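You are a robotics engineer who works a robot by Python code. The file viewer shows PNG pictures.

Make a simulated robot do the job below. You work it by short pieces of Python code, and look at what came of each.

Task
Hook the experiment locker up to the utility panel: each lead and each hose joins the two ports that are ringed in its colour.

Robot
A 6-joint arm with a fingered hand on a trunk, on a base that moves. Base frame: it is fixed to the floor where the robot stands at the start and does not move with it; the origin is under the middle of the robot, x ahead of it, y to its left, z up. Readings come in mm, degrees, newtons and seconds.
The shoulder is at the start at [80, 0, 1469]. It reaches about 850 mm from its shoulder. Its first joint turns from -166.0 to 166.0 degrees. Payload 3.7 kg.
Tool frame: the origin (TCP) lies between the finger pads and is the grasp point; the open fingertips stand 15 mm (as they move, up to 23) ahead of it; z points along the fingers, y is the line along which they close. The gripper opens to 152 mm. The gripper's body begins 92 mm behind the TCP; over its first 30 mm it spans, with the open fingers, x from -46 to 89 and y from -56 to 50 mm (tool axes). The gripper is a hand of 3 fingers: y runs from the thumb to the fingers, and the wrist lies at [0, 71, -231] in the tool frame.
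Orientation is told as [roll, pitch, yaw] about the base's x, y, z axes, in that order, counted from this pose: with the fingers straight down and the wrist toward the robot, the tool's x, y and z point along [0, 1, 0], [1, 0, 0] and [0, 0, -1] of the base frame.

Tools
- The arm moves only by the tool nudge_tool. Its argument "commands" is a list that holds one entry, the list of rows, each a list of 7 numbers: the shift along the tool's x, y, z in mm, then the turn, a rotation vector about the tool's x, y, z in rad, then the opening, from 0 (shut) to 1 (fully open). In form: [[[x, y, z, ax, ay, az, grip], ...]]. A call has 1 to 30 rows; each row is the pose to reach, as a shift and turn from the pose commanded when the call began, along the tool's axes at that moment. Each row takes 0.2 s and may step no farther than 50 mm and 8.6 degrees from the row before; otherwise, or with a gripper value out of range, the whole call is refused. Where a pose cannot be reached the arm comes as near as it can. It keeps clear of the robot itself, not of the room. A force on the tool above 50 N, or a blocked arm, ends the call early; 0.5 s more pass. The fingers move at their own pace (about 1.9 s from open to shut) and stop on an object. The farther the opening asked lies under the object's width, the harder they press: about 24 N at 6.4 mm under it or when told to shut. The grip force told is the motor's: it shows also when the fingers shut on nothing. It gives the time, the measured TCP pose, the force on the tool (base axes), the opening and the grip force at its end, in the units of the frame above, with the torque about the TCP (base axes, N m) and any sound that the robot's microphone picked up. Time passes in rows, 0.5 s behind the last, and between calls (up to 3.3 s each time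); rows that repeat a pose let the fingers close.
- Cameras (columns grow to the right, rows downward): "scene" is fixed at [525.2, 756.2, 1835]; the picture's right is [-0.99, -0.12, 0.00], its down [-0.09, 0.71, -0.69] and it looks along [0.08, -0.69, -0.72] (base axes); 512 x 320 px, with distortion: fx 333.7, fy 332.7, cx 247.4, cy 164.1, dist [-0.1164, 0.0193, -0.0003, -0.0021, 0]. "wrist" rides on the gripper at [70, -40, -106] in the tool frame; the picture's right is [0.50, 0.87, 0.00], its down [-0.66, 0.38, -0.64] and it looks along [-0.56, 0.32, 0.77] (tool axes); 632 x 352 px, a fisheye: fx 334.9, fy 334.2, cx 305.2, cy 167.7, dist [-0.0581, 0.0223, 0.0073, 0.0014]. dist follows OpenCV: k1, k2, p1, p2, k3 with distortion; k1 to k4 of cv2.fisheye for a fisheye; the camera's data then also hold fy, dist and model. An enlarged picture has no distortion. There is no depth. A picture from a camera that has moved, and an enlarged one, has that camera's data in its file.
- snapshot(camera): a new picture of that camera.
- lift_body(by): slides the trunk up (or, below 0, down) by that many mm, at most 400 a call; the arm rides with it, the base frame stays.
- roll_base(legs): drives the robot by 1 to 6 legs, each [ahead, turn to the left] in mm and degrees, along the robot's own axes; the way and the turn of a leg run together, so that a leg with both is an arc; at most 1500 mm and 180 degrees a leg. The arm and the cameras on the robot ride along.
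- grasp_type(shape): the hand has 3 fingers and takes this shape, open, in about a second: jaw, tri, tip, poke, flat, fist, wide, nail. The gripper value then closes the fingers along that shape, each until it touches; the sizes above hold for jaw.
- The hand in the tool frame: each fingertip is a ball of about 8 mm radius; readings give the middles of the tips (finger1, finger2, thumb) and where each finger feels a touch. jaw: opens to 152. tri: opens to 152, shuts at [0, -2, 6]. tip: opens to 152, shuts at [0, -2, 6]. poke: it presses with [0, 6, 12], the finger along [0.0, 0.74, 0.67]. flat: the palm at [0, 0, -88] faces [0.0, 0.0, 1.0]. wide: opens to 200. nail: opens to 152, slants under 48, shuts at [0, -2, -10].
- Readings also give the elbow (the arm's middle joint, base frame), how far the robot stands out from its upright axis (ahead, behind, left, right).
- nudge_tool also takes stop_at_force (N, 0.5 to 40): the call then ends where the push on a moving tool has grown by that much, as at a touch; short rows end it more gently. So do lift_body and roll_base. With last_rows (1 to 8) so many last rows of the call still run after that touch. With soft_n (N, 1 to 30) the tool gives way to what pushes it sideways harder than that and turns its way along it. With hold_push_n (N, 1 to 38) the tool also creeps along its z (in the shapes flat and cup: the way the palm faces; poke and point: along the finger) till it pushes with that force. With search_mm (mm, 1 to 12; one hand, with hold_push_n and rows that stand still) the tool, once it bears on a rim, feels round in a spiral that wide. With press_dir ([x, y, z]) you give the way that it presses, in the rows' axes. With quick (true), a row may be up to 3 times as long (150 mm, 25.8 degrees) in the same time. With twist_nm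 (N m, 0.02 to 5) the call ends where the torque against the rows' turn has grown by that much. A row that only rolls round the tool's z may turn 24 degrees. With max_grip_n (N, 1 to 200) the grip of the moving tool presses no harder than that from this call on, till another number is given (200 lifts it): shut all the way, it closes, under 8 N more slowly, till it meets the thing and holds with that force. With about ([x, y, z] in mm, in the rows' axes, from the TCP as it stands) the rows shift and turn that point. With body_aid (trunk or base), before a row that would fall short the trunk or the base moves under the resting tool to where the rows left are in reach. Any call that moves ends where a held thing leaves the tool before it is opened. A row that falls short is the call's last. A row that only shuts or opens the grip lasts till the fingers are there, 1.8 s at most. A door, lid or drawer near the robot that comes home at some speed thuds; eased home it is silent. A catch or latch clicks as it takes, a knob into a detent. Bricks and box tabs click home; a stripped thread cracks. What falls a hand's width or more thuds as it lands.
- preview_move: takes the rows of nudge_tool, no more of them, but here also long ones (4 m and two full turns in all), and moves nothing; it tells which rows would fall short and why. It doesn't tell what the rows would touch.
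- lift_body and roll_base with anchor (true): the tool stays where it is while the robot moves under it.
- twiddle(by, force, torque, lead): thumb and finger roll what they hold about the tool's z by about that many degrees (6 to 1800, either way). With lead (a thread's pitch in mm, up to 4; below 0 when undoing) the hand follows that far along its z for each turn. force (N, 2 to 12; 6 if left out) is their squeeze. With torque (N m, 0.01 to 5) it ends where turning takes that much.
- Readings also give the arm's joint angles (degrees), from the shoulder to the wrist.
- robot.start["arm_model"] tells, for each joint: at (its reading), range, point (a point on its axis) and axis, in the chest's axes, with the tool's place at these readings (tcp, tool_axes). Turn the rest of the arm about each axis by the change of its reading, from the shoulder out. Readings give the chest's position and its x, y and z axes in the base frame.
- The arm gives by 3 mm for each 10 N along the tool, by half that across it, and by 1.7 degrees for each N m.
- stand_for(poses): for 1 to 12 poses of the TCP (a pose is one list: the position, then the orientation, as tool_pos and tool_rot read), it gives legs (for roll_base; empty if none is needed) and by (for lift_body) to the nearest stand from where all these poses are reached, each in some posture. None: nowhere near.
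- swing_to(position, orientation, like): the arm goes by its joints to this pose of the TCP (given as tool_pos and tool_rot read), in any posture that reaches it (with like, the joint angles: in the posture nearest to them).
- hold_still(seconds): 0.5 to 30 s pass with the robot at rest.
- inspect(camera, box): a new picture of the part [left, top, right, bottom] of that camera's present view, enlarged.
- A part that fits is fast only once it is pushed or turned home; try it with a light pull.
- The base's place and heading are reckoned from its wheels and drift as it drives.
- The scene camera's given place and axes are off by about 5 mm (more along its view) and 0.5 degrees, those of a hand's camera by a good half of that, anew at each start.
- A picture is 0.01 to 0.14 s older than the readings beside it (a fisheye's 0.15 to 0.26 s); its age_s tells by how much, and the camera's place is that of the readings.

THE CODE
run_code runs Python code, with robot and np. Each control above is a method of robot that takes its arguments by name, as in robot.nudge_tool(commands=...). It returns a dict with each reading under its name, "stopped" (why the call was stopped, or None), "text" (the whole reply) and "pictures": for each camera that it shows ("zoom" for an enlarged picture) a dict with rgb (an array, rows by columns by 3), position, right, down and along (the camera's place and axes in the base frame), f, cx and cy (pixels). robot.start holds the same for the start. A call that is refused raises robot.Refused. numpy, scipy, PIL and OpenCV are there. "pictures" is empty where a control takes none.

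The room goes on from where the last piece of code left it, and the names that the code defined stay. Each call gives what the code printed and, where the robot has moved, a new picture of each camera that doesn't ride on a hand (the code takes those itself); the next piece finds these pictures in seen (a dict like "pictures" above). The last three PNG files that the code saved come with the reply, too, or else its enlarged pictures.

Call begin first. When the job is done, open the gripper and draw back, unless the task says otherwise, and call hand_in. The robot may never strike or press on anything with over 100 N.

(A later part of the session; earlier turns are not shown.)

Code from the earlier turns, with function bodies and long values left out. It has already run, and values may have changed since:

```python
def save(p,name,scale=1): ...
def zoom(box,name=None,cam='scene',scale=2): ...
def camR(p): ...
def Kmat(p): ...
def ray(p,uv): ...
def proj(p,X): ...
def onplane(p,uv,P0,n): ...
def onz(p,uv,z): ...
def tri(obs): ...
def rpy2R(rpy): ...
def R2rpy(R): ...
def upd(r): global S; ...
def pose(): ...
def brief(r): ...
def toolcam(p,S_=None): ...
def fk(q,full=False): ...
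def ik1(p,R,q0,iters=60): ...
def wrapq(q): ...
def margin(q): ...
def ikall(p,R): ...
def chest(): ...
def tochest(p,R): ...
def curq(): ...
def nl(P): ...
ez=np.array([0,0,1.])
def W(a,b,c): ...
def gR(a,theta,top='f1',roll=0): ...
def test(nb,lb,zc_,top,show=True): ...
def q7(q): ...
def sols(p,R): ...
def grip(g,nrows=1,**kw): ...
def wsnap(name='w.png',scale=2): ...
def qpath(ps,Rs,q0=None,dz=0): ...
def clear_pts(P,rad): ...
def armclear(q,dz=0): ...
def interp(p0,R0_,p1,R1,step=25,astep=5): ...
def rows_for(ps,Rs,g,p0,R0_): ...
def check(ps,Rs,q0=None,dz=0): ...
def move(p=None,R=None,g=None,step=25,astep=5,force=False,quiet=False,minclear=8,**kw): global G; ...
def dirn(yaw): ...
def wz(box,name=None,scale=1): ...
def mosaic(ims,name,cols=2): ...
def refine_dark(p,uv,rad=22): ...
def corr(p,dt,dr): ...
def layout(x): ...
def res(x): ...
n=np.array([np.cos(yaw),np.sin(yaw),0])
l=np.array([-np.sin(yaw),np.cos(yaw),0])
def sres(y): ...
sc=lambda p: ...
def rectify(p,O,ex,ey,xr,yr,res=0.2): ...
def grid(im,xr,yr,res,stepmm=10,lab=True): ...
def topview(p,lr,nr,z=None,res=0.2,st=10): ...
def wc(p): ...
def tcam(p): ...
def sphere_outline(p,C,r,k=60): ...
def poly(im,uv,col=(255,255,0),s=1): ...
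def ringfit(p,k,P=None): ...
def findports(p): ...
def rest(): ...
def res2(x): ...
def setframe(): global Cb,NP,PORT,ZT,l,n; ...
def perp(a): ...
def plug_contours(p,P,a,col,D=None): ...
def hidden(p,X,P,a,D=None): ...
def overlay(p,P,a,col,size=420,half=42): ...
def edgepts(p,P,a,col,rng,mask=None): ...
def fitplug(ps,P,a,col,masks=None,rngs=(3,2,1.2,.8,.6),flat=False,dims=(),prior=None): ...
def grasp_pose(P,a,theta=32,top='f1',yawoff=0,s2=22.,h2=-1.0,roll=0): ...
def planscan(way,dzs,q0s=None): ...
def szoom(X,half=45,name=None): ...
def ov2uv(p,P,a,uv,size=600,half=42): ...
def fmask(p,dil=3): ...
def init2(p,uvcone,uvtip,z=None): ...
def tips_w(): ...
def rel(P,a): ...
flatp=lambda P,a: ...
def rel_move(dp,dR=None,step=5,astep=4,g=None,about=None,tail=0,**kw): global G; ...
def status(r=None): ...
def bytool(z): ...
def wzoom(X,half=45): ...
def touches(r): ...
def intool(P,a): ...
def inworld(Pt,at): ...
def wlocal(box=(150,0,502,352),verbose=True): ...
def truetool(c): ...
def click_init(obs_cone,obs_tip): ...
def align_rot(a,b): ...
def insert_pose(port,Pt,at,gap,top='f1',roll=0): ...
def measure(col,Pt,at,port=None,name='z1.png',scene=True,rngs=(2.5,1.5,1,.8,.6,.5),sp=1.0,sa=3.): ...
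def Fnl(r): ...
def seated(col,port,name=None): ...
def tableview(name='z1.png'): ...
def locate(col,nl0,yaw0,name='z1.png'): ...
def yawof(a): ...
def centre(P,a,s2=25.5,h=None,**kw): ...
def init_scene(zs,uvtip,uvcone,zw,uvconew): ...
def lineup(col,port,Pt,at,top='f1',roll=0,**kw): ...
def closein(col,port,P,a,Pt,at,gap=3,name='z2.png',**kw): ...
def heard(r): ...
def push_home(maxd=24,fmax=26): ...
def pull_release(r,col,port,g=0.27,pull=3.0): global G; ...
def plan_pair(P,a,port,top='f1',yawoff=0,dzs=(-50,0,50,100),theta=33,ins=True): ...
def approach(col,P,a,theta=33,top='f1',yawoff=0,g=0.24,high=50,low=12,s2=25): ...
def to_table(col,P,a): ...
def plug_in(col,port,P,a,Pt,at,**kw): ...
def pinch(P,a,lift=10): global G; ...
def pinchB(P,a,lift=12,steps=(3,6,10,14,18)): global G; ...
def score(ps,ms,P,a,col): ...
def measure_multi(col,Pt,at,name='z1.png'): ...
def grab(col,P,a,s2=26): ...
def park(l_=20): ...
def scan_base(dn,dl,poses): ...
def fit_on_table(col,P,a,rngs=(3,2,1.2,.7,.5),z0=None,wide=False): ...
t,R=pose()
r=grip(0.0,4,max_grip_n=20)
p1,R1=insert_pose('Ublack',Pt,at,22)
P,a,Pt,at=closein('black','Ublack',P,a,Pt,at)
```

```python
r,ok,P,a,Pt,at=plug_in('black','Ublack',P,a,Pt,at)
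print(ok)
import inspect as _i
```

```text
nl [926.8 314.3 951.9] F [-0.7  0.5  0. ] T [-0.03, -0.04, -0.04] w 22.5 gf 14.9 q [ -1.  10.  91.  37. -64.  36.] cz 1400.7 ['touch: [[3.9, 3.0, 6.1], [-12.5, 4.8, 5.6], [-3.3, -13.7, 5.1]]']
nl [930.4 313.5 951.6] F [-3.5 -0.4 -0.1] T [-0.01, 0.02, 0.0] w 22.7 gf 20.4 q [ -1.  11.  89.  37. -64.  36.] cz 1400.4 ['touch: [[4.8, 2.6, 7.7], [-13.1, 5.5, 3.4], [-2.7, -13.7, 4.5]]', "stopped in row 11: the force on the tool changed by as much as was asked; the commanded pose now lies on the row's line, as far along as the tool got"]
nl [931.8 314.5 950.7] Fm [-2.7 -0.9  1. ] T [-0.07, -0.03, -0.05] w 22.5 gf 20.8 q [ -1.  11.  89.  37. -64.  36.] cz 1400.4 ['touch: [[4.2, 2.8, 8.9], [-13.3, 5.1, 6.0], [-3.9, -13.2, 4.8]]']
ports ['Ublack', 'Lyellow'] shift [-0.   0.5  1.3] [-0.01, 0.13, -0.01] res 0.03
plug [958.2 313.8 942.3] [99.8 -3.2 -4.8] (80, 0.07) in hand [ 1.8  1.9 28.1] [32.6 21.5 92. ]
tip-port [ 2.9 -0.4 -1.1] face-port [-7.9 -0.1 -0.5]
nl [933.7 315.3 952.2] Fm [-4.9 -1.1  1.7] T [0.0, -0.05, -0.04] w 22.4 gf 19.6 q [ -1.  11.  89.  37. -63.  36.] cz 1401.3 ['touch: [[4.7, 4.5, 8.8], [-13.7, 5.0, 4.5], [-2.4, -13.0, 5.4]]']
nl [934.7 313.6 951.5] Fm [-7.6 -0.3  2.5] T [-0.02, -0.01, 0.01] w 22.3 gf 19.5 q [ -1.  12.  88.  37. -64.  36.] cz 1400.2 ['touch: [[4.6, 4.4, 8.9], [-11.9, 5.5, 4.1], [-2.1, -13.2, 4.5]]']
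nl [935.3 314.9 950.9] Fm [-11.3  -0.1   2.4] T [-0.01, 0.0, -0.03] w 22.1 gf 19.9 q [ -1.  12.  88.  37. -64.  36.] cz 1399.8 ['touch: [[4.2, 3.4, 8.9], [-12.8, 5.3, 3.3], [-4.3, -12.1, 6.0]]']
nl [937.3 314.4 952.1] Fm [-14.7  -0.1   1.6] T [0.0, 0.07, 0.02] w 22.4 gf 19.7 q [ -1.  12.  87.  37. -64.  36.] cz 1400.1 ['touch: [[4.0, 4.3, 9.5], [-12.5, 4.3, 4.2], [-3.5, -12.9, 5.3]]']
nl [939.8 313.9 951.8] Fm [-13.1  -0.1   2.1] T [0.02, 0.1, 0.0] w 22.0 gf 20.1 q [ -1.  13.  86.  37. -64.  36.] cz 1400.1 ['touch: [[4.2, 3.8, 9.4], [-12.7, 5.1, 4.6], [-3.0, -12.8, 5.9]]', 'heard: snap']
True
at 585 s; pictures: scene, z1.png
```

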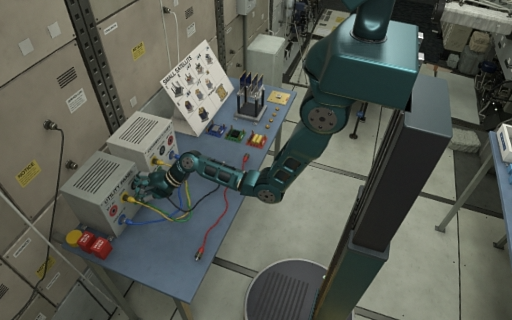

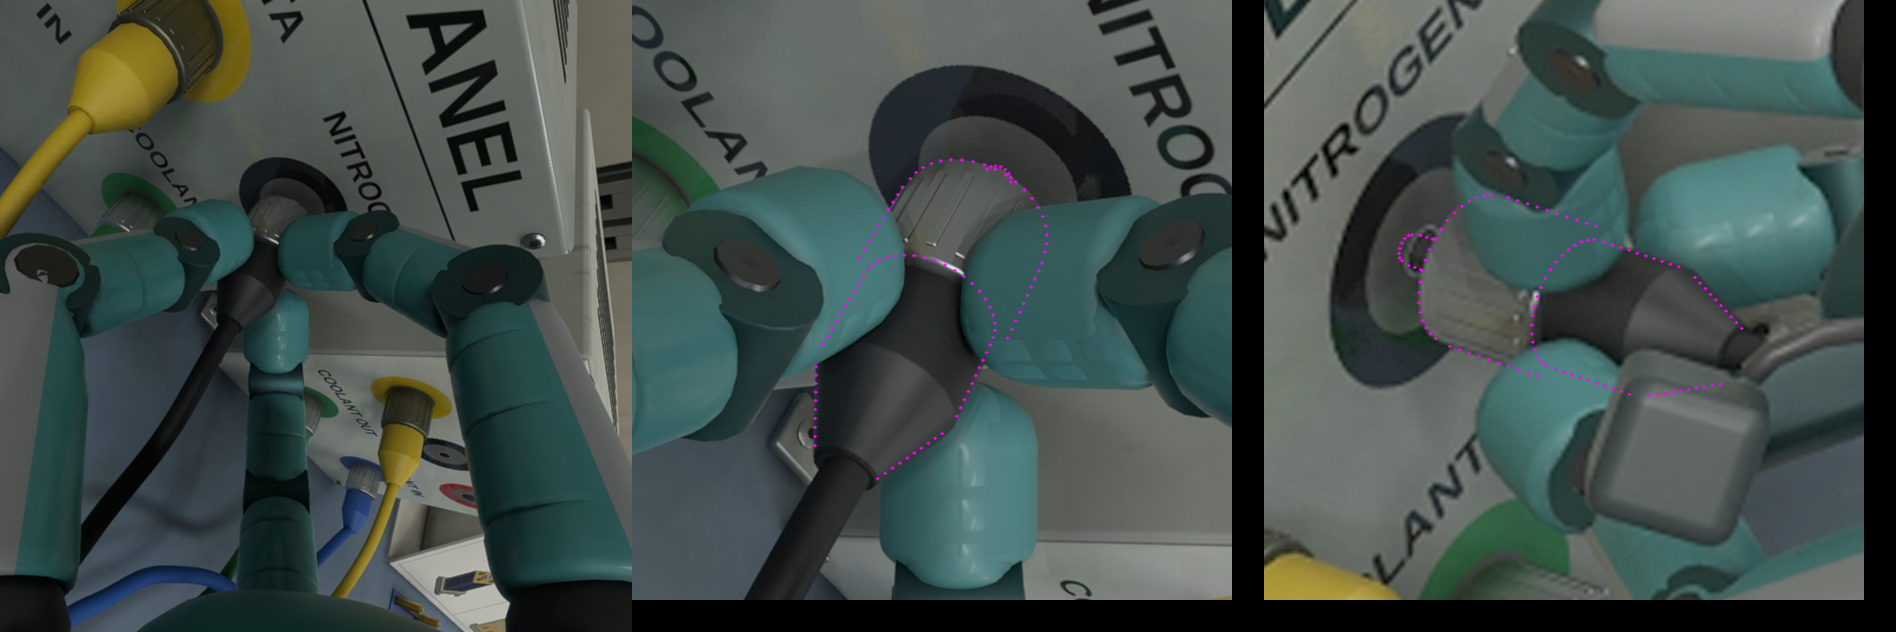

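```python
pull_release(r,'black','Ublack')
```

```text
nl [939.3 313.8 952. ] Fm [-4.6 -0.6  0. ] T [0.02, 0.01, -0.01] w 21.9 gf 20.3 q [ -1.  13.  87.  37. -63.  36.] cz 1400.6 ['touch: [[4.4, 2.8, 8.0], [-12.8, 4.5, 5.4], [-3.4, -12.6, 5.0]]']
nl [939.6 314.4 951.6] Fm [ 4.   1.  -0.7] T [-0.04, -0.07, -0.01] w 21.7 gf 19.9 q [ -1.  12.  88.  37. -63.  36.] cz 1400.3 ['touch: [[4.3, 2.5, 8.2], [-12.1, 4.8, 4.8], [-3.4, -12.5, 5.0]]']
Ublack face-port [ 1.1  0.  -0. ] [100.  -1.   2.] (49, 0.11)
nl [939.  313.3 955.3] Fm [ 0.4  0.3 -1.7] T [-0.02, -0.02, 0.02] w 41.7 gf 0.1 q [ -1.  12.  88.  37. -64.  36.] cz 1401.2 []
nl [923.5 313.4 953.1] F [0.5 0.9 0. ] T [-0.01, 0.03, 0.02] w 41.4 gf 0.0 q [ -1.  10.  92.  36. -65.  37.] cz 1401.2 []
nl [904.6 314.2 979.6] F [-0.4 -0.4  0.8] T [0.01, 0.02, -0.01] w 41.4 gf 0.1 q [ -1.   7. 101.  35. -70.  41.] cz 1401.2 []
Ublack face-port [ 1.2 -0.   0. ] [99.9  2.8  2.1] (98, 0.12)
at 593 s; pictures: scene, z2.png
```

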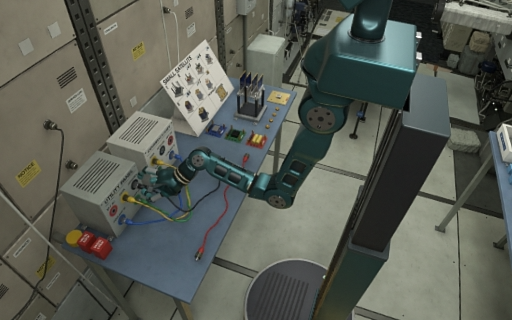

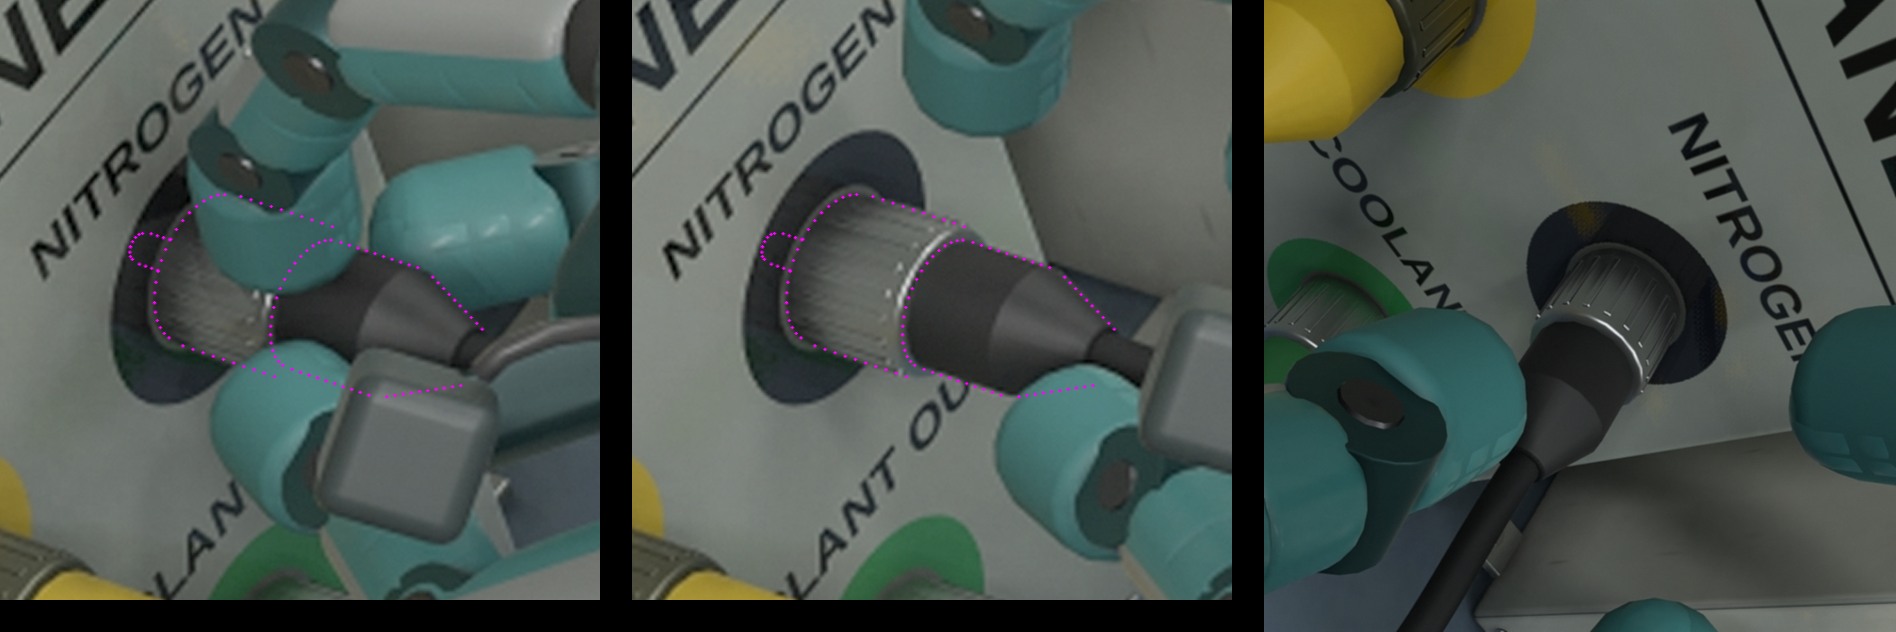

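```python
park()
import inspect as _i
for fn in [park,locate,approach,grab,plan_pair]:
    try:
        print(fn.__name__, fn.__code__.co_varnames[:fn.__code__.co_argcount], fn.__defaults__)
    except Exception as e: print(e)
```

```text
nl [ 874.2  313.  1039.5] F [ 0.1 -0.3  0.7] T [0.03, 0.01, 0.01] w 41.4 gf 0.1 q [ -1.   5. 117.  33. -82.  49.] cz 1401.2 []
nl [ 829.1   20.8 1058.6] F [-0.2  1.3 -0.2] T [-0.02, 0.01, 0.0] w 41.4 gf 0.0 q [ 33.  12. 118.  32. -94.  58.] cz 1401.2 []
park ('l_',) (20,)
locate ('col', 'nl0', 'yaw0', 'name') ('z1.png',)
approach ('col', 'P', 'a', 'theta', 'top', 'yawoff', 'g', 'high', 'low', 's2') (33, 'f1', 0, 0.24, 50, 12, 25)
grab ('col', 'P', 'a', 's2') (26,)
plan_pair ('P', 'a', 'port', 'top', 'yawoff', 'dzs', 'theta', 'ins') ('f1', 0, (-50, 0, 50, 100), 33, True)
at 598 s; pictures: scene, z1.png
```

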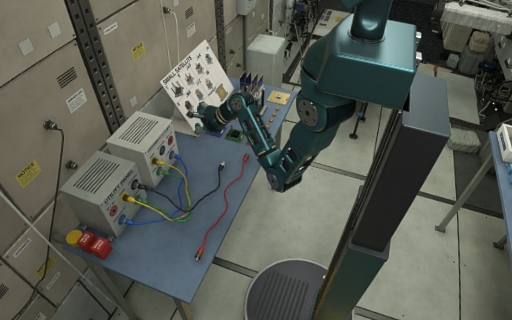

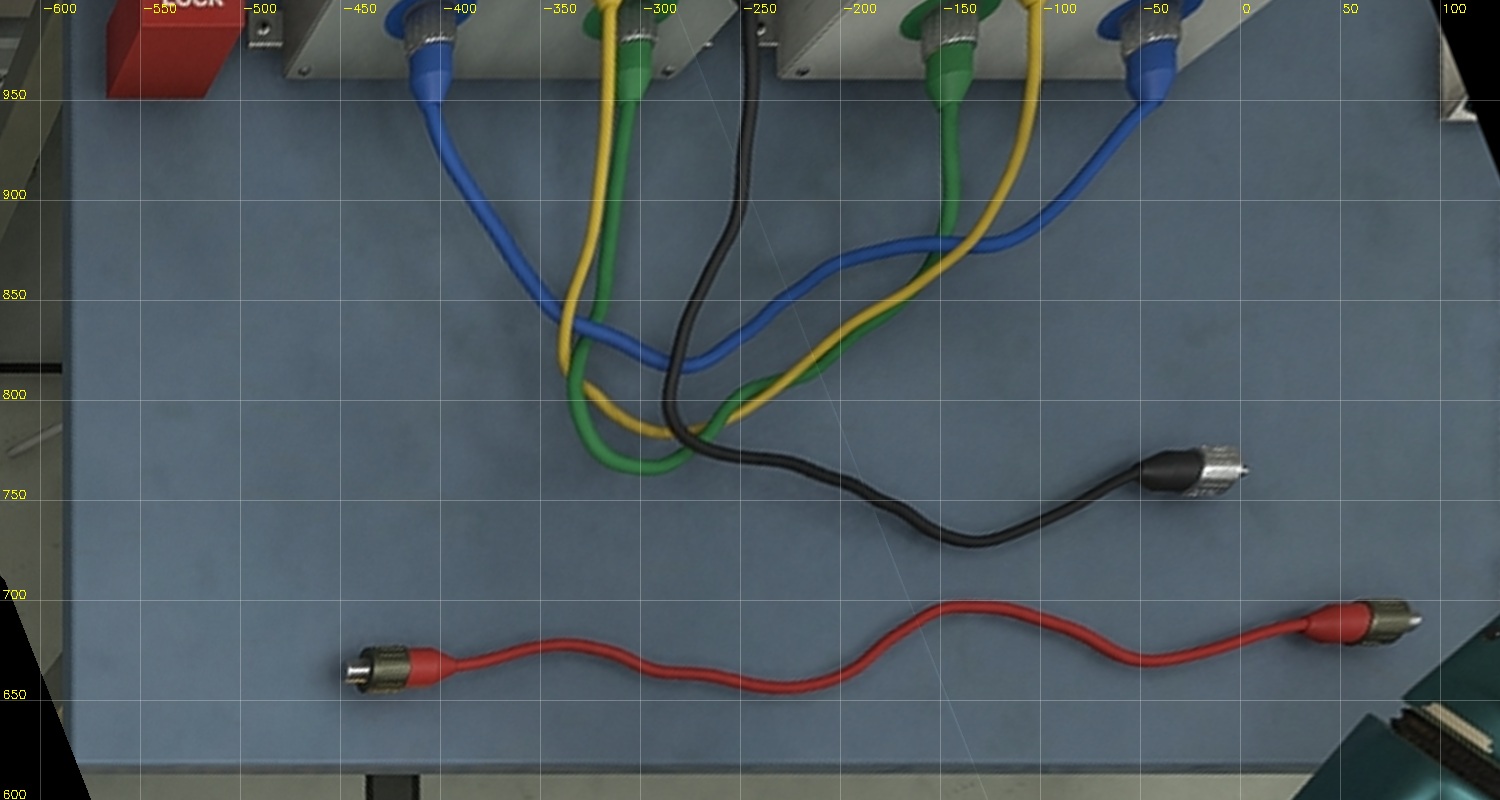

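```python
P,a=locate('black',(765,6),-90,'z2.png')
print(nl(P),yawof(a))
print(plan_pair(P,a,'Lblack','f1',0,(-50,0,30),33))
```

```text
black [762.8  11.2 835.8] yaw -89.9 (107, 0.08)
[762.8  11.2 835.8] -89.9
cz 1351 [  7.   5. 100. -26. -66. 127.] {'ok': True, 'margin': np.float64(23.2), 'clear': array([179., 139., 124.,  83.,  29.,  83.]), 'qend': array([ 26.,  20.,  82.,  51., -80.,  13.])} maxstep 7.0
cz 1401 [  7.   5.  90. -28. -57. 133.] {'ok': True, 'margin': np.float64(29.6), 'clear': array([224., 163., 124.,  83.,  29.,  83.]), 'qend': array([ 26.,  20.,  71.,  53., -73.,   4.])} maxstep 9.0
cz 1431 [  7.   5.  83. -31. -51. 137.] {'ok': True, 'margin': np.float64(25.4), 'clear': array([252., 178., 124.,  83.,  29.,  83.]), 'qend': array([ 26.,  21.,  63.,  55., -69.,  -2.])} maxstep 10.0
cz 1431 [  7.   5.  83. 149.  51. -43.] {'ok': True, 'margin': np.float64(-71.3), 'clear': array([251., 178., 124.,  83.,  29.,  83.]), 'qend': array([  26.,   21.,   63.,  235.,   69., -182.])} maxstep 10.0
None
at 598 s; pictures: z2.png
```

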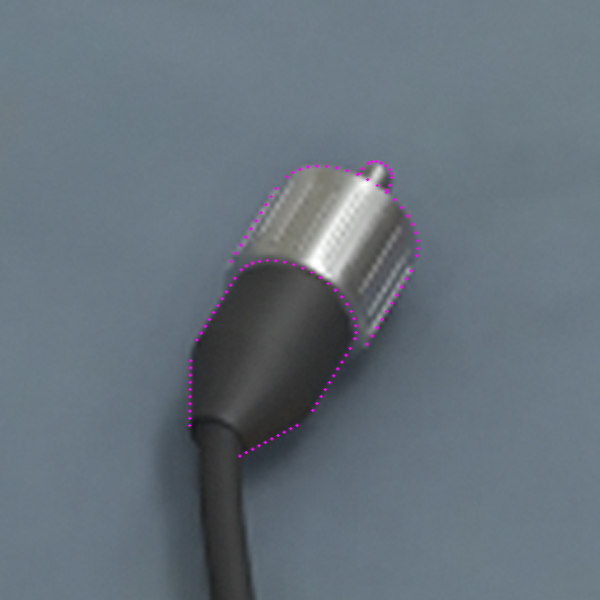

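```python
r=move(W(800,40,1030),gR(dirn(-40),33))
r=move(W(770,55,960),gR(dirn(-85),33))
P,a=approach('black',P,a,theta=33,g=0.22,high=50,low=12)
```

```text
nl [ 801.8   40.9 1031. ] F [ 0.2  0.3 -0.4] T [-0.02, 0.04, 0.01] w 41.4 gf 0.2 q [ 30.   3. 122.  28. -87.  61.] cz 1400.1 []
nl [770.6  54.4 958.9] F [ 0.6  0.7 -0.6] T [0.03, 0.01, -0.02] w 41.4 gf 0.0 q [  4.   4. 105. -24. -68. 124.] cz 1401.7 []
nl [762.5  36.2 895.8] F [-0.1 -0.  -0.2] T [-0.02, -0.03, -0.01] w 34.2 gf 0.1 q [  6.   4.  91. -28. -57. 133.] cz 1401.7 []
nl [761.5  35.7 871.2] F [0.2 0.3 0. ] T [0.0, 0.04, -0.04] w 33.7 gf 0.1 q [  7.   5.  85. -30. -52. 136.] cz 1401.7 []
nl [760.9  33.5 855.9] F [ 0.3  1.  -0.5] T [-0.01, -0.01, 0.01] w 33.7 gf 0.1 q [  7.   5.  80. -32. -49. 139.] cz 1401.7 []
plug [764.3   7.5 832. ] yaw -89.7 (69, 86) tips rel [[-7.3, -4.4, 41.8], [-28.4, -24.7, 10.4], [-28.3, 18.2, 11.0]]
at 605 s; pictures: scene, z1.png
```

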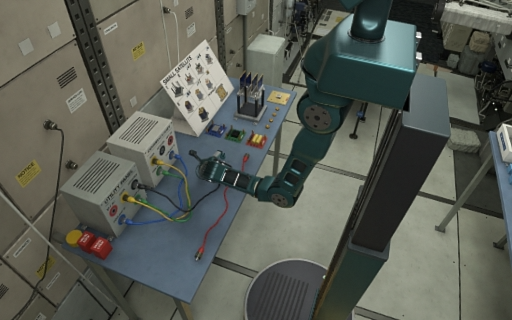

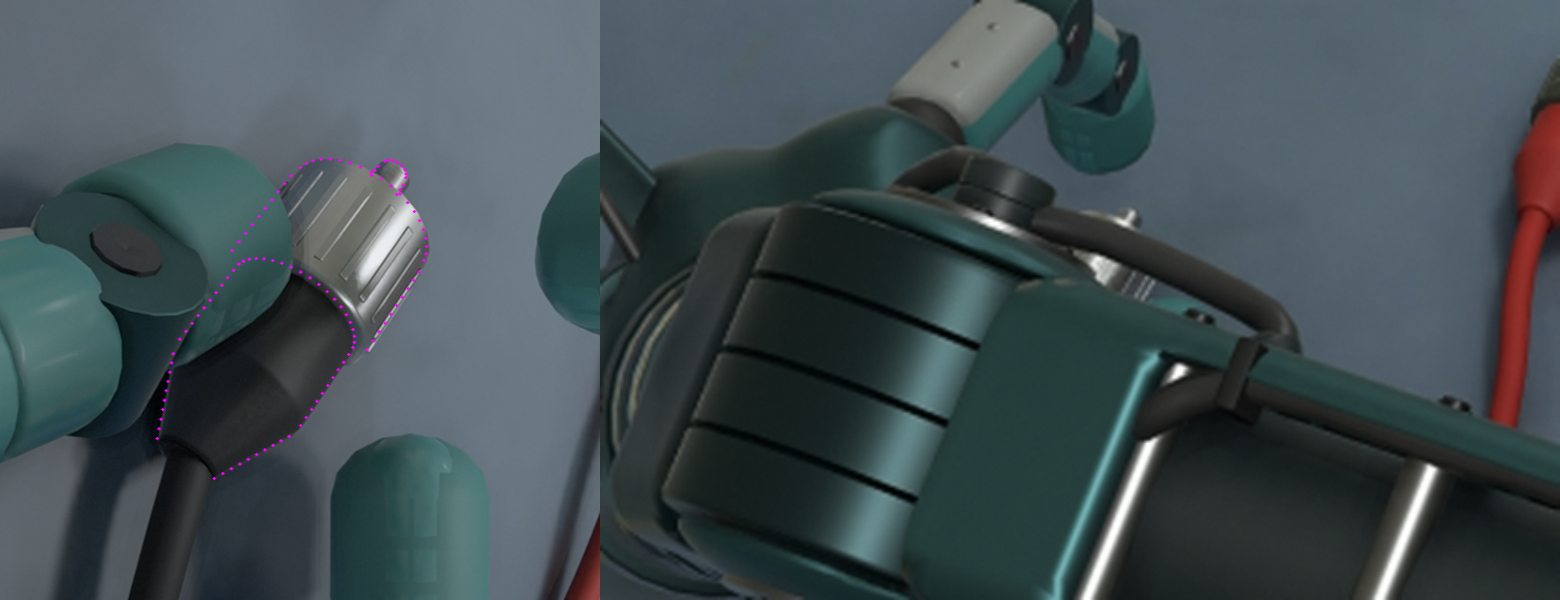

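```python
P,a=grab('black',P,a)
```

```text
nl [765.4  31.9 849.7] F [ 0.2 -0.4  0.2] T [0.04, 0.03, -0.01] w 33.7 gf 0.1 q [  7.   6.  78. -33. -47. 140.] cz 1401.7 []
plug [765.9   8.6 832.1] yaw -89.6 (74, 94) tips rel [[-4.3, -1.5, 35.4], [-25.3, -21.8, 4.0], [-25.2, 21.1, 4.6]]
nl [765.1  31.4 850.6] Fm [0.  0.8 2. ] T [0.03, -0.02, -0.01] w 25.9 gf 0.9 q [  7.   6.  78. -33. -47. 140.] cz 1401.7 ['touch: [-, [-13.7, 2.4, 5.7], [-5.2, -14.3, 6.9]]']
nl [765.8  32.3 843.7] Fm [0.  0.2 3. ] T [0.0, 0.03, 0.03] w 24.1 gf 0.0 q [  7.   6.  76. -34. -46. 141.] cz 1400.3 ['touch: [-, [-15.7, 3.6, 7.1], [-5.2, -15.1, 8.3]]']
nl [764.9  32.  843. ] Fm [0.6 0.  2.8] T [-0.05, -0.02, 0.06] w 24.1 gf 0.9 q [  7.   7.  76. -34. -46. 141.] cz 1400.3 ['touch: [-, [-15.1, 4.3, 6.1], [-4.4, -14.5, 7.6]]']
nl [764.1  32.7 840.9] Fm [-0.6 -0.4  2.2] T [-0.01, 0.07, 0.0] w 24.1 gf 0.2 q [  7.   7.  76. -34. -46. 141.] cz 1400.3 ['touch: [-, [-18.6, 6.5, 8.3], [-2.6, -14.7, 7.8]]']
nl [764.3  32.6 840.8] Fm [-1.3  0.2  4.7] T [0.02, 0.04, 0.01] w 24.3 gf 0.3 q [  7.   7.  75. -34. -45. 141.] cz 1400.4 ['touch: [-, [-21.0, 8.1, 9.4], [-3.4, -16.9, 10.3]]']
plug [764.9   8.7 831.3] yaw -88.9 (62, 69) tips rel [[-7.5, -0.2, 23.8], [-24.3, -18.0, -3.5], [-24.4, 17.1, -1.4]]
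tips too high [-3.5 -1.4]
at 613 s; pictures: scene, z1.png
```

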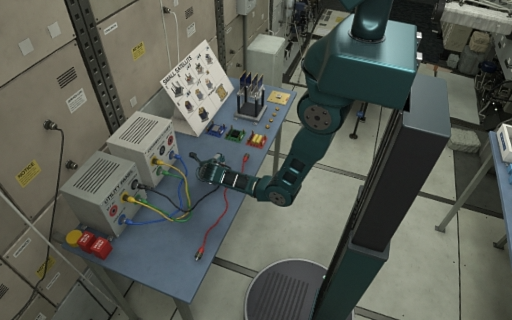

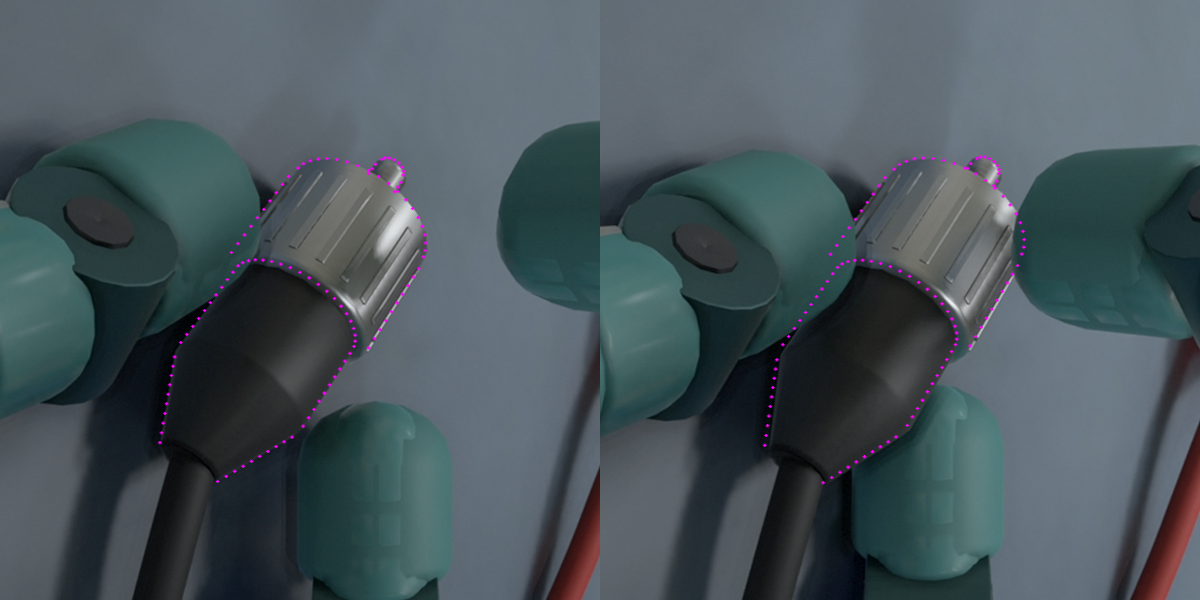

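```python
import dis
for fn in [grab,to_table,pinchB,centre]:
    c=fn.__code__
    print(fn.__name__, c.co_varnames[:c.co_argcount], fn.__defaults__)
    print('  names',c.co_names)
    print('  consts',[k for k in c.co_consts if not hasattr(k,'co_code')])
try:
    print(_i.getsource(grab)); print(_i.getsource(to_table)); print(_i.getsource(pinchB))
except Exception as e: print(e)
print([np.round(nl(t),1) for t in tips_w()])
```

```text
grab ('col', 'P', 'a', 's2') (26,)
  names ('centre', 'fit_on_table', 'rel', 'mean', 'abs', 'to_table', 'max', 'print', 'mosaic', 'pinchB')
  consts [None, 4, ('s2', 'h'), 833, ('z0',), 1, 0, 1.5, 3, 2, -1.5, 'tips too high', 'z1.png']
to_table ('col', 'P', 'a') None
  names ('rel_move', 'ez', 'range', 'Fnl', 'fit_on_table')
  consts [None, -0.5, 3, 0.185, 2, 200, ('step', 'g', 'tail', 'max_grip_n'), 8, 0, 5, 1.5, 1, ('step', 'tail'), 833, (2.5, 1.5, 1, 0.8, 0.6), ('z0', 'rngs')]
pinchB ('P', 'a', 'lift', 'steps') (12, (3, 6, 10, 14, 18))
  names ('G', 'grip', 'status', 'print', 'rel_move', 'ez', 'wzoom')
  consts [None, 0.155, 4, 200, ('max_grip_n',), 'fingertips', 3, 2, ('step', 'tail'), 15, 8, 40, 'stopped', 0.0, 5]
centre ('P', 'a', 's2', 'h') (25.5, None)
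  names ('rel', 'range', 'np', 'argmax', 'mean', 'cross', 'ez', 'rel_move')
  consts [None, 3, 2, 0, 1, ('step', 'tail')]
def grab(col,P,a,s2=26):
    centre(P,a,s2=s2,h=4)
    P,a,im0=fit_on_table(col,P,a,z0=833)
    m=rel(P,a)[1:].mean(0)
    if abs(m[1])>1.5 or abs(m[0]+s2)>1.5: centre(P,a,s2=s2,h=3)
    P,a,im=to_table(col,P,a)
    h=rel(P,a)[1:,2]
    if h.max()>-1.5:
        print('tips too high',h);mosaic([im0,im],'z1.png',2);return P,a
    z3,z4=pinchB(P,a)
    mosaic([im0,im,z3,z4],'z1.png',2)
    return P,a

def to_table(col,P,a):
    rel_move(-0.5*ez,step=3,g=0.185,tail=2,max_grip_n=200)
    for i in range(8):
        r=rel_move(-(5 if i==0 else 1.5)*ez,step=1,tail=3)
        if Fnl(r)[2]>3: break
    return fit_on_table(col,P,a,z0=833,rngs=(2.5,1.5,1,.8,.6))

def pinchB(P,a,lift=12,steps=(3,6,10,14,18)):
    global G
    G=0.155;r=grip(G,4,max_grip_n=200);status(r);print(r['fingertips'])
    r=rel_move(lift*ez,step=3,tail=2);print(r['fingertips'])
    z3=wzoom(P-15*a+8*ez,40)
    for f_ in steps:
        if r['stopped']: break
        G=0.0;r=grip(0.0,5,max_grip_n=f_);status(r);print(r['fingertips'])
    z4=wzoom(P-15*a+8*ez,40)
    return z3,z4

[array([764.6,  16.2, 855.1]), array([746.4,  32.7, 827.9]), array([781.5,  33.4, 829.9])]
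at 613 s; pictures: none, as the robot has not moved
```

```python
r=rel_move(-0.9*ez,step=1,tail=3)
P,a,im=fit_on_table('black',P,a,z0=833,rngs=(2.5,1.5,1,.8,.6))
h=rel(P,a)[1:,2];print(h)
if h.max()<-1.3:
    z3,z4=pinchB(P,a); mosaic([im,z3,z4],'z1.png',3)
```

```text
nl [764.3  32.6 840.7] Fm [-1.7 -0.1  7. ] T [0.02, 0.12, 0.01] w 24.5 gf 0.3 q [  7.   7.  75. -34. -45. 142.] cz 1400.6 ['touch: [-, [-21.3, 8.6, 9.5], [-4.0, -17.8, 10.4]]']
plug [764.8   8.5 831.1] yaw -88.0 (51, 68) tips rel [[-7.8, -0.0, 23.9], [-24.8, -17.5, -3.4], [-24.3, 17.6, -1.3]]
[-3.4 -1.3]
at 614 s; pictures: scene, 776_zoom.png
```

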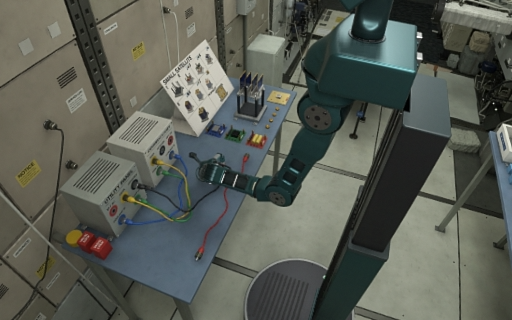

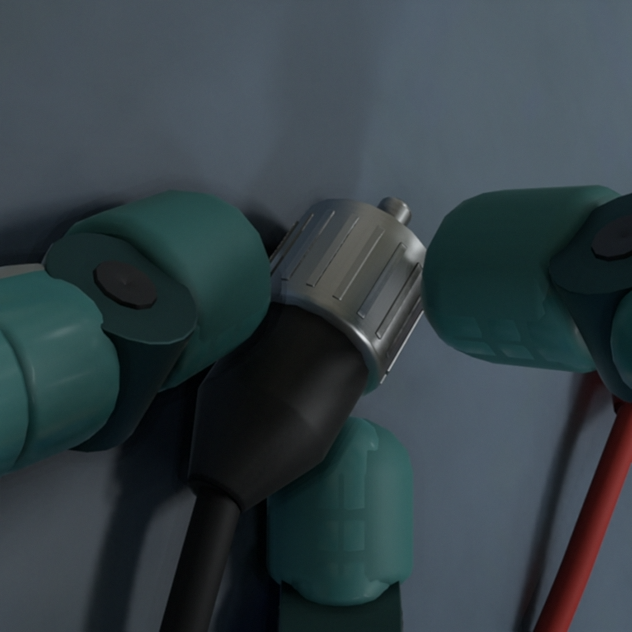

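```python
r=rel_move(0.7*ez,step=1,tail=2)
z3,z4=pinchB(P,a); mosaic([im,z3,z4],'z1.png',3)
```

```text
nl [764.3  32.6 840.7] Fm [-1.2 -0.6  4.4] T [0.0, 0.04, 0.01] w 24.5 gf 0.7 q [  7.   7.  75. -34. -45. 141.] cz 1400.5 ['touch: [-, [-20.9, 7.9, 8.8], [-2.9, -16.1, 9.8]]']
nl [765.1  31.8 840. ] Fm [-0.6 -0.1  3.8] T [-0.01, -0.04, 0.02] w 23.8 gf 4.4 q [  7.   7.  75. -34. -45. 142.] cz 1399.6 ['touch: [-, [-15.2, 6.6, 6.3], [-2.9, -14.4, 7.6]]']
[[10.6, 6.2, 2.6], [-16.9, 9.6, 5.3], [-0.2, -18.7, 6.2]]
nl [765.1  30.4 852.2] Fm [-0.1  0.2  0.1] T [-0.02, 0.0, 0.03] w 24.9 gf 3.3 q [  7.   6.  79. -32. -47. 139.] cz 1399.6 ['touch: [-, [-13.8, 5.5, 5.3], [-1.6, -14.3, 6.1]]']
[[14.3, 8.5, 3.2], [-17.2, 9.3, 6.2], [-0.1, -19.7, 6.2]]
nl [765.1  30.4 852.1] Fm [ 0.2 -0.  -0.2] T [-0.04, -0.03, -0.01] w 24.9 gf 2.8 q [  7.   6.  79. -32. -47. 140.] cz 1399.6 ['touch: [-, [-12.8, 4.6, 4.9], [-1.6, -13.7, 5.6]]']
[[14.3, 8.5, 3.2], [-17.2, 9.3, 6.2], [-0.1, -19.7, 6.2]]
nl [765.1  30.4 852.1] Fm [ 0.1 -0.1 -0.4] T [0.01, 0.0, -0.03] w 24.9 gf 3.1 q [  7.   6.  79. -32. -47. 140.] cz 1399.6 ['touch: [-, [-12.8, 5.8, 5.8], [-2.6, -13.9, 5.0]]']
[[14.3, 8.5, 3.2], [-17.2, 9.3, 6.2], [-0.1, -19.7, 6.2]]
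nl [765.1  30.4 852.1] Fm [ 0.  -0.1 -0.4] T [-0.03, -0.01, 0.01] w 23.9 gf 4.2 q [  7.   6.  79. -32. -47. 140.] cz 1399.6 ['touch: [-, [-13.2, 4.8, 4.9], [-2.0, -14.3, 4.6]]']
[[11.6, 7.2, 3.8], [-17.2, 9.3, 6.2], [-0.1, -19.7, 6.2]]
nl [765.1  30.4 852.1] Fm [-0.2 -0.4 -0.2] T [0.0, 0.02, -0.02] w 22.9 gf 6.8 q [  7.   6.  79. -32. -47. 140.] cz 1399.6 ['touch: [-, [-13.0, 4.4, 5.3], [-2.3, -14.1, 5.2]]']
[[9.6, 5.7, 2.8], [-17.2, 9.3, 6.2], [-0.5, -19.3, 5.2]]
nl [765.1  30.4 852.1] Fm [ 0.1  0.  -0.3] T [-0.03, -0.01, -0.05] w 22.4 gf 12.4 q [  7.   6.  79. -32. -47. 140.] cz 1399.6 ['touch: [[3.0, 3.8, 8.0], [-12.7, 5.4, 4.6], [-2.1, -14.1, 6.3]]']
[[8.2, 4.9, 2.8], [-15.9, 9.2, 6.1], [-0.5, -19.3, 5.2]]
at 623 s; pictures: scene, z1.png
```

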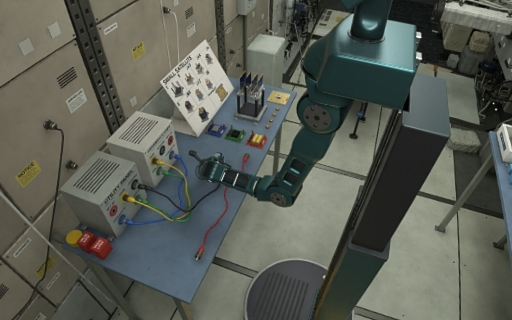

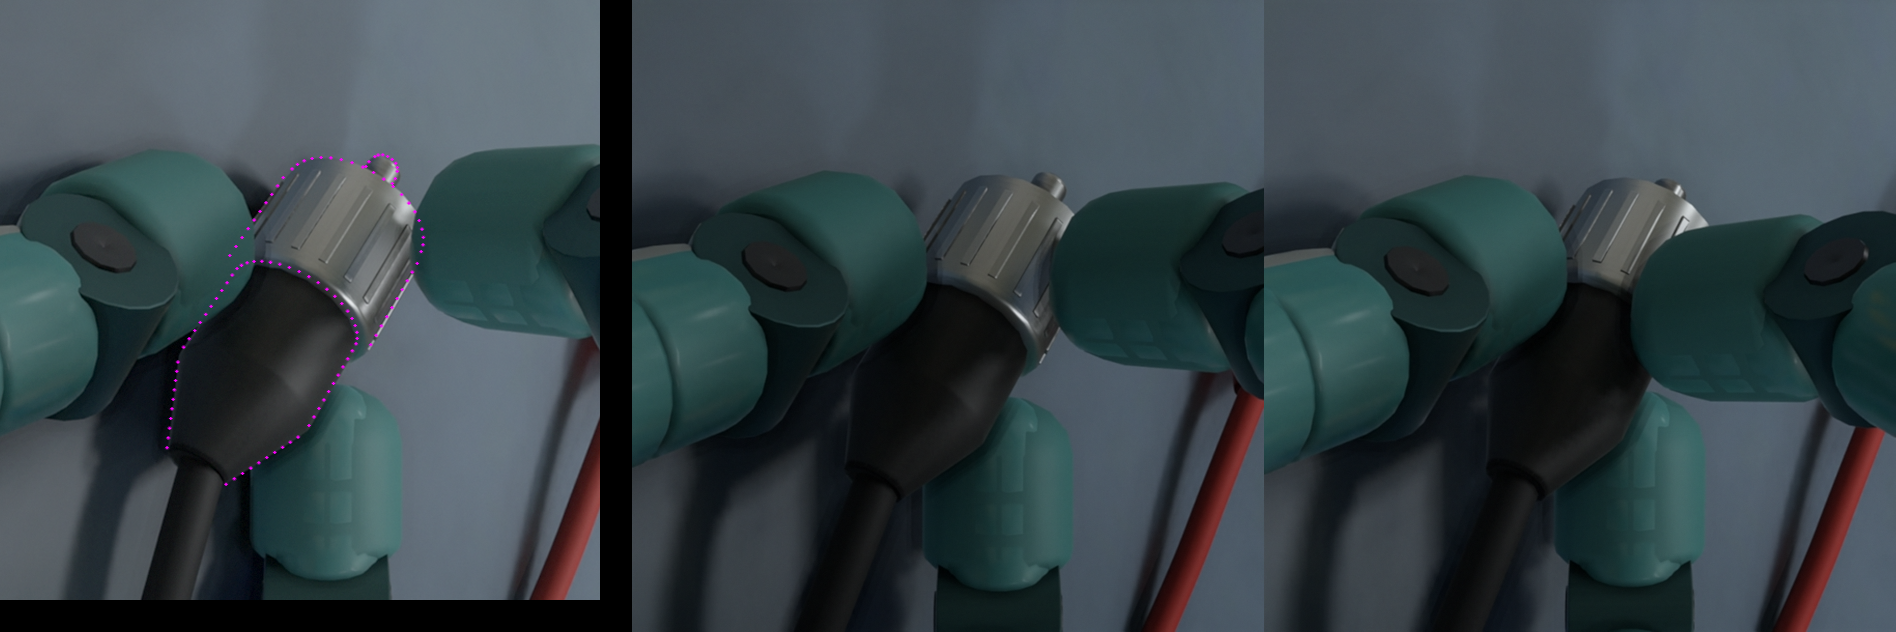

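```python
r=rel_move(60*ez,step=10)
r=move(W(790,70,965),gR(dirn(-55),30),step=15)
r=move(W(830,130,990),gR(dirn(-10),26),step=15)
```

```text
nl [764.7  31.2 910.8] F [ 0.5  0.1 -0.3] T [0.02, -0.01, -0.01] w 23.0 gf 12.4 q [  7.   5.  93. -27. -59. 131.] cz 1399.6 ['touch: [[3.2, 2.8, 7.4], [-13.4, 5.2, 4.7], [-1.7, -14.1, 4.9]]']
nl [791.   70.8 965.6] F [-0.9 -0.5  0.5] T [0.01, 0.01, 0.01] w 22.4 gf 12.1 q [ 14.  -4. 114.   6. -62.  82.] cz 1399.6 ['touch: [[2.8, 2.5, 5.7], [-12.0, 5.1, 5.4], [-2.9, -13.8, 5.2]]']
nl [829.8 128.7 989.4] F [-0.2 -0.7  0. ] T [0.01, -0.06, -0.02] w 22.5 gf 12.7 q [ 30.   0. 111.  45. -86.  28.] cz 1400.5 ['touch: [[2.5, 2.5, 5.2], [-13.0, 5.9, 5.3], [-1.7, -12.7, 4.6]]']
at 629 s; pictures: scene
```

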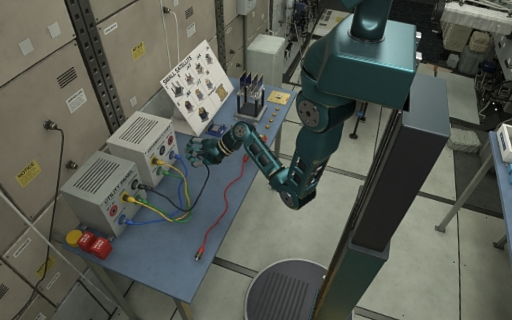

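```python
r=move(W(855,170,995),gR(dirn(22),24),step=15)
r=grip(0.0,4,max_grip_n=20);status(r);rest()
P,a,Pt,at=measure_multi('black',Pt,at)
```

```text
nl [853.8 170.4 995.9] F [ 0.1  0.7 -0.8] T [-0.01, 0.02, -0.01] w 22.2 gf 12.9 q [  33.   14.   92.   56. -107.    2.] cz 1400.5 ['touch: [[3.0, 2.1, 5.4], [-12.7, 6.0, 4.9], [-2.5, -12.8, 4.7]]']
nl [853.5 170.3 995.8] Fm [-0.2 -0.2 -0.2] T [0.05, 0.02, -0.04] w 23.4 gf 13.8 q [  33.   14.   92.   56. -107.    2.] cz 1400.5 ['touch: [[2.8, 2.3, 5.5], [-12.6, 6.5, 5.2], [-2.8, -12.4, 4.7]]']
ports ['Lyellow', 'Lred'] shift [ 1.   0.2 -0.1] [0.11, 0.0, 0.05] res 0.04
41 [(np.int64(33), np.int64(41)), (np.int64(50), np.int64(65))] [ 2.   1.5 26.8] [33.4 18.5 92.4]
40 [(np.int64(32), np.int64(41)), (np.int64(50), np.int64(65))] [ 2.   1.5 26.8] [33.6 18.3 92.4]
39 [(np.int64(32), np.int64(41)), (np.int64(49), np.int64(65))] [ 2.   1.5 26.8] [33.5 18.4 92.4]
38 [(np.int64(30), np.int64(42)), (np.int64(50), np.int64(64))] [ 2.   1.  26.7] [32.2 17.4 93.1]
at 633 s; pictures: scene, z1.png
```

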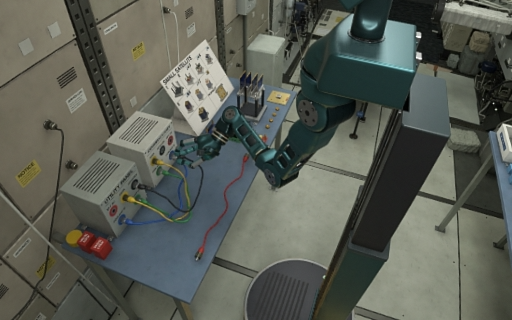

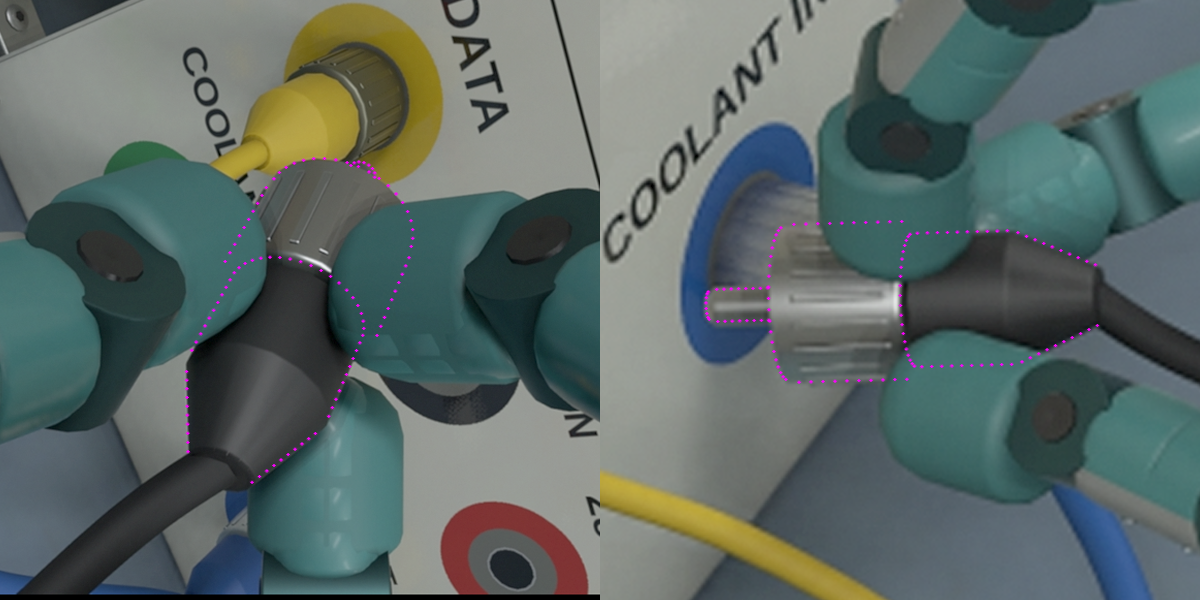

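```python
p1,R1=insert_pose('Lblack',Pt,at,22); r=move(p1-28*n+45*ez,R1,step=15)
P,a,Pt,at=lineup('black','Lblack',Pt,at)
```

```text
nl [893.2 127.2 993.7] F [ 0.6 -0.7 -0.9] T [-0.03, -0.01, 0.01] w 23.4 gf 13.4 q [ 30.  12.  95.  50. -87.  16.] cz 1400.5 ['touch: [[3.5, 2.7, 5.7], [-13.1, 6.0, 4.6], [-2.8, -12.8, 4.7]]']
nl [892.6 126.2 959.4] F [ 0.7  0.1 -0.5] T [-0.04, 0.01, 0.0] w 23.4 gf 13.6 q [ 30.  11.  88.  51. -82.  10.] cz 1400.5 ['touch: [[2.9, 2.2, 3.9], [-13.2, 5.7, 5.3], [-1.3, -13.0, 5.4]]']
nl [920.7 126.4 951.3] F [-0.7  0.2 -0.5] T [-0.01, 0.05, -0.02] w 23.4 gf 13.8 q [ 28.  15.  81.  52. -78.   8.] cz 1400.5 ['touch: [[2.7, 2.5, 4.0], [-13.2, 6.3, 5.2], [-1.8, -13.4, 5.6]]']
ports ['Lblack', 'Lred', 'Lgreen'] shift [-0.7  1.2  1. ] [0.01, 0.06, -0.02] res 0.06
plug [945.4 126.9 944.6] [100.   -0.9  -1.6] (89, 0.06) in hand [ 1.8  1.4 26.7] [31.2 18.4 93.2]
tip-port [-10.    0.9   1.6] face-port [-20.8   1.    1.8]
at 637 s; pictures: scene, z1.png
```

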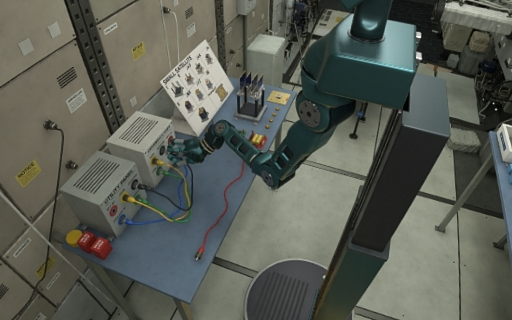

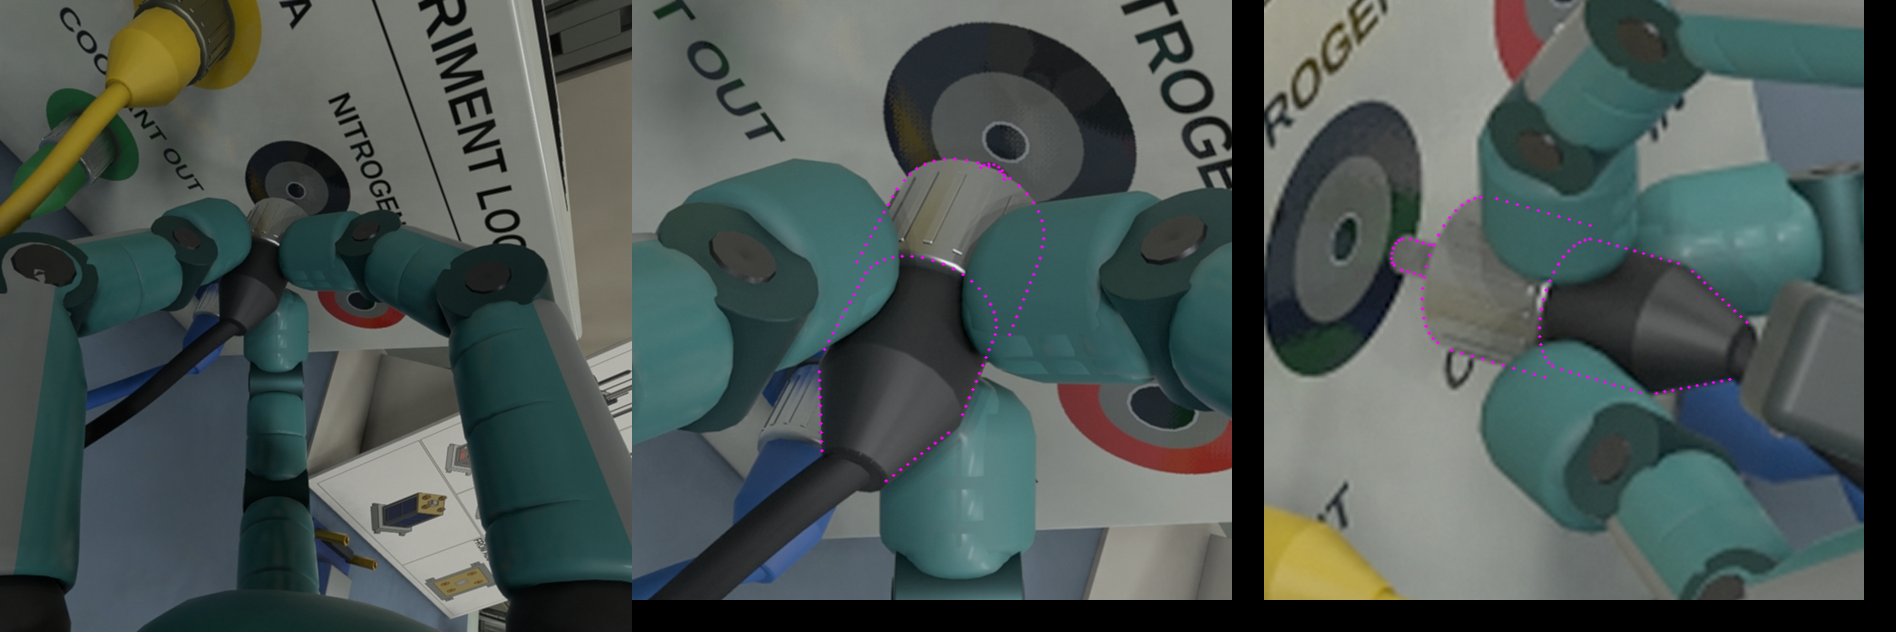

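```python
P,a,Pt,at=closein('black','Lblack',P,a,Pt,at)
```

```text
nl [926.1 125.1 950. ] Fm [-0.1  0.1 -0.3] T [-0.01, 0.0, 0.0] w 23.5 gf 14.4 q [ 28.  16.  78.  52. -78.   6.] cz 1400.5 ['touch: [[2.6, 2.4, 4.0], [-12.7, 5.6, 4.6], [-2.2, -13.5, 5.9]]']
ports ['Lblack', 'Lred', 'Lgreen'] shift [-0.   0.6  0.5] [0.11, 0.01, 0.02] res 0.07
plug [951.9 125.8 943. ] [100.    0.9   0.2] (87, 0.06) in hand [ 2.1  1.3 26.7] [32.5 18.  92.8]
tip-port [-3.4  0.1  0.2] face-port [-14.2  -0.    0.1]
at 639 s; pictures: scene, z2.png
```

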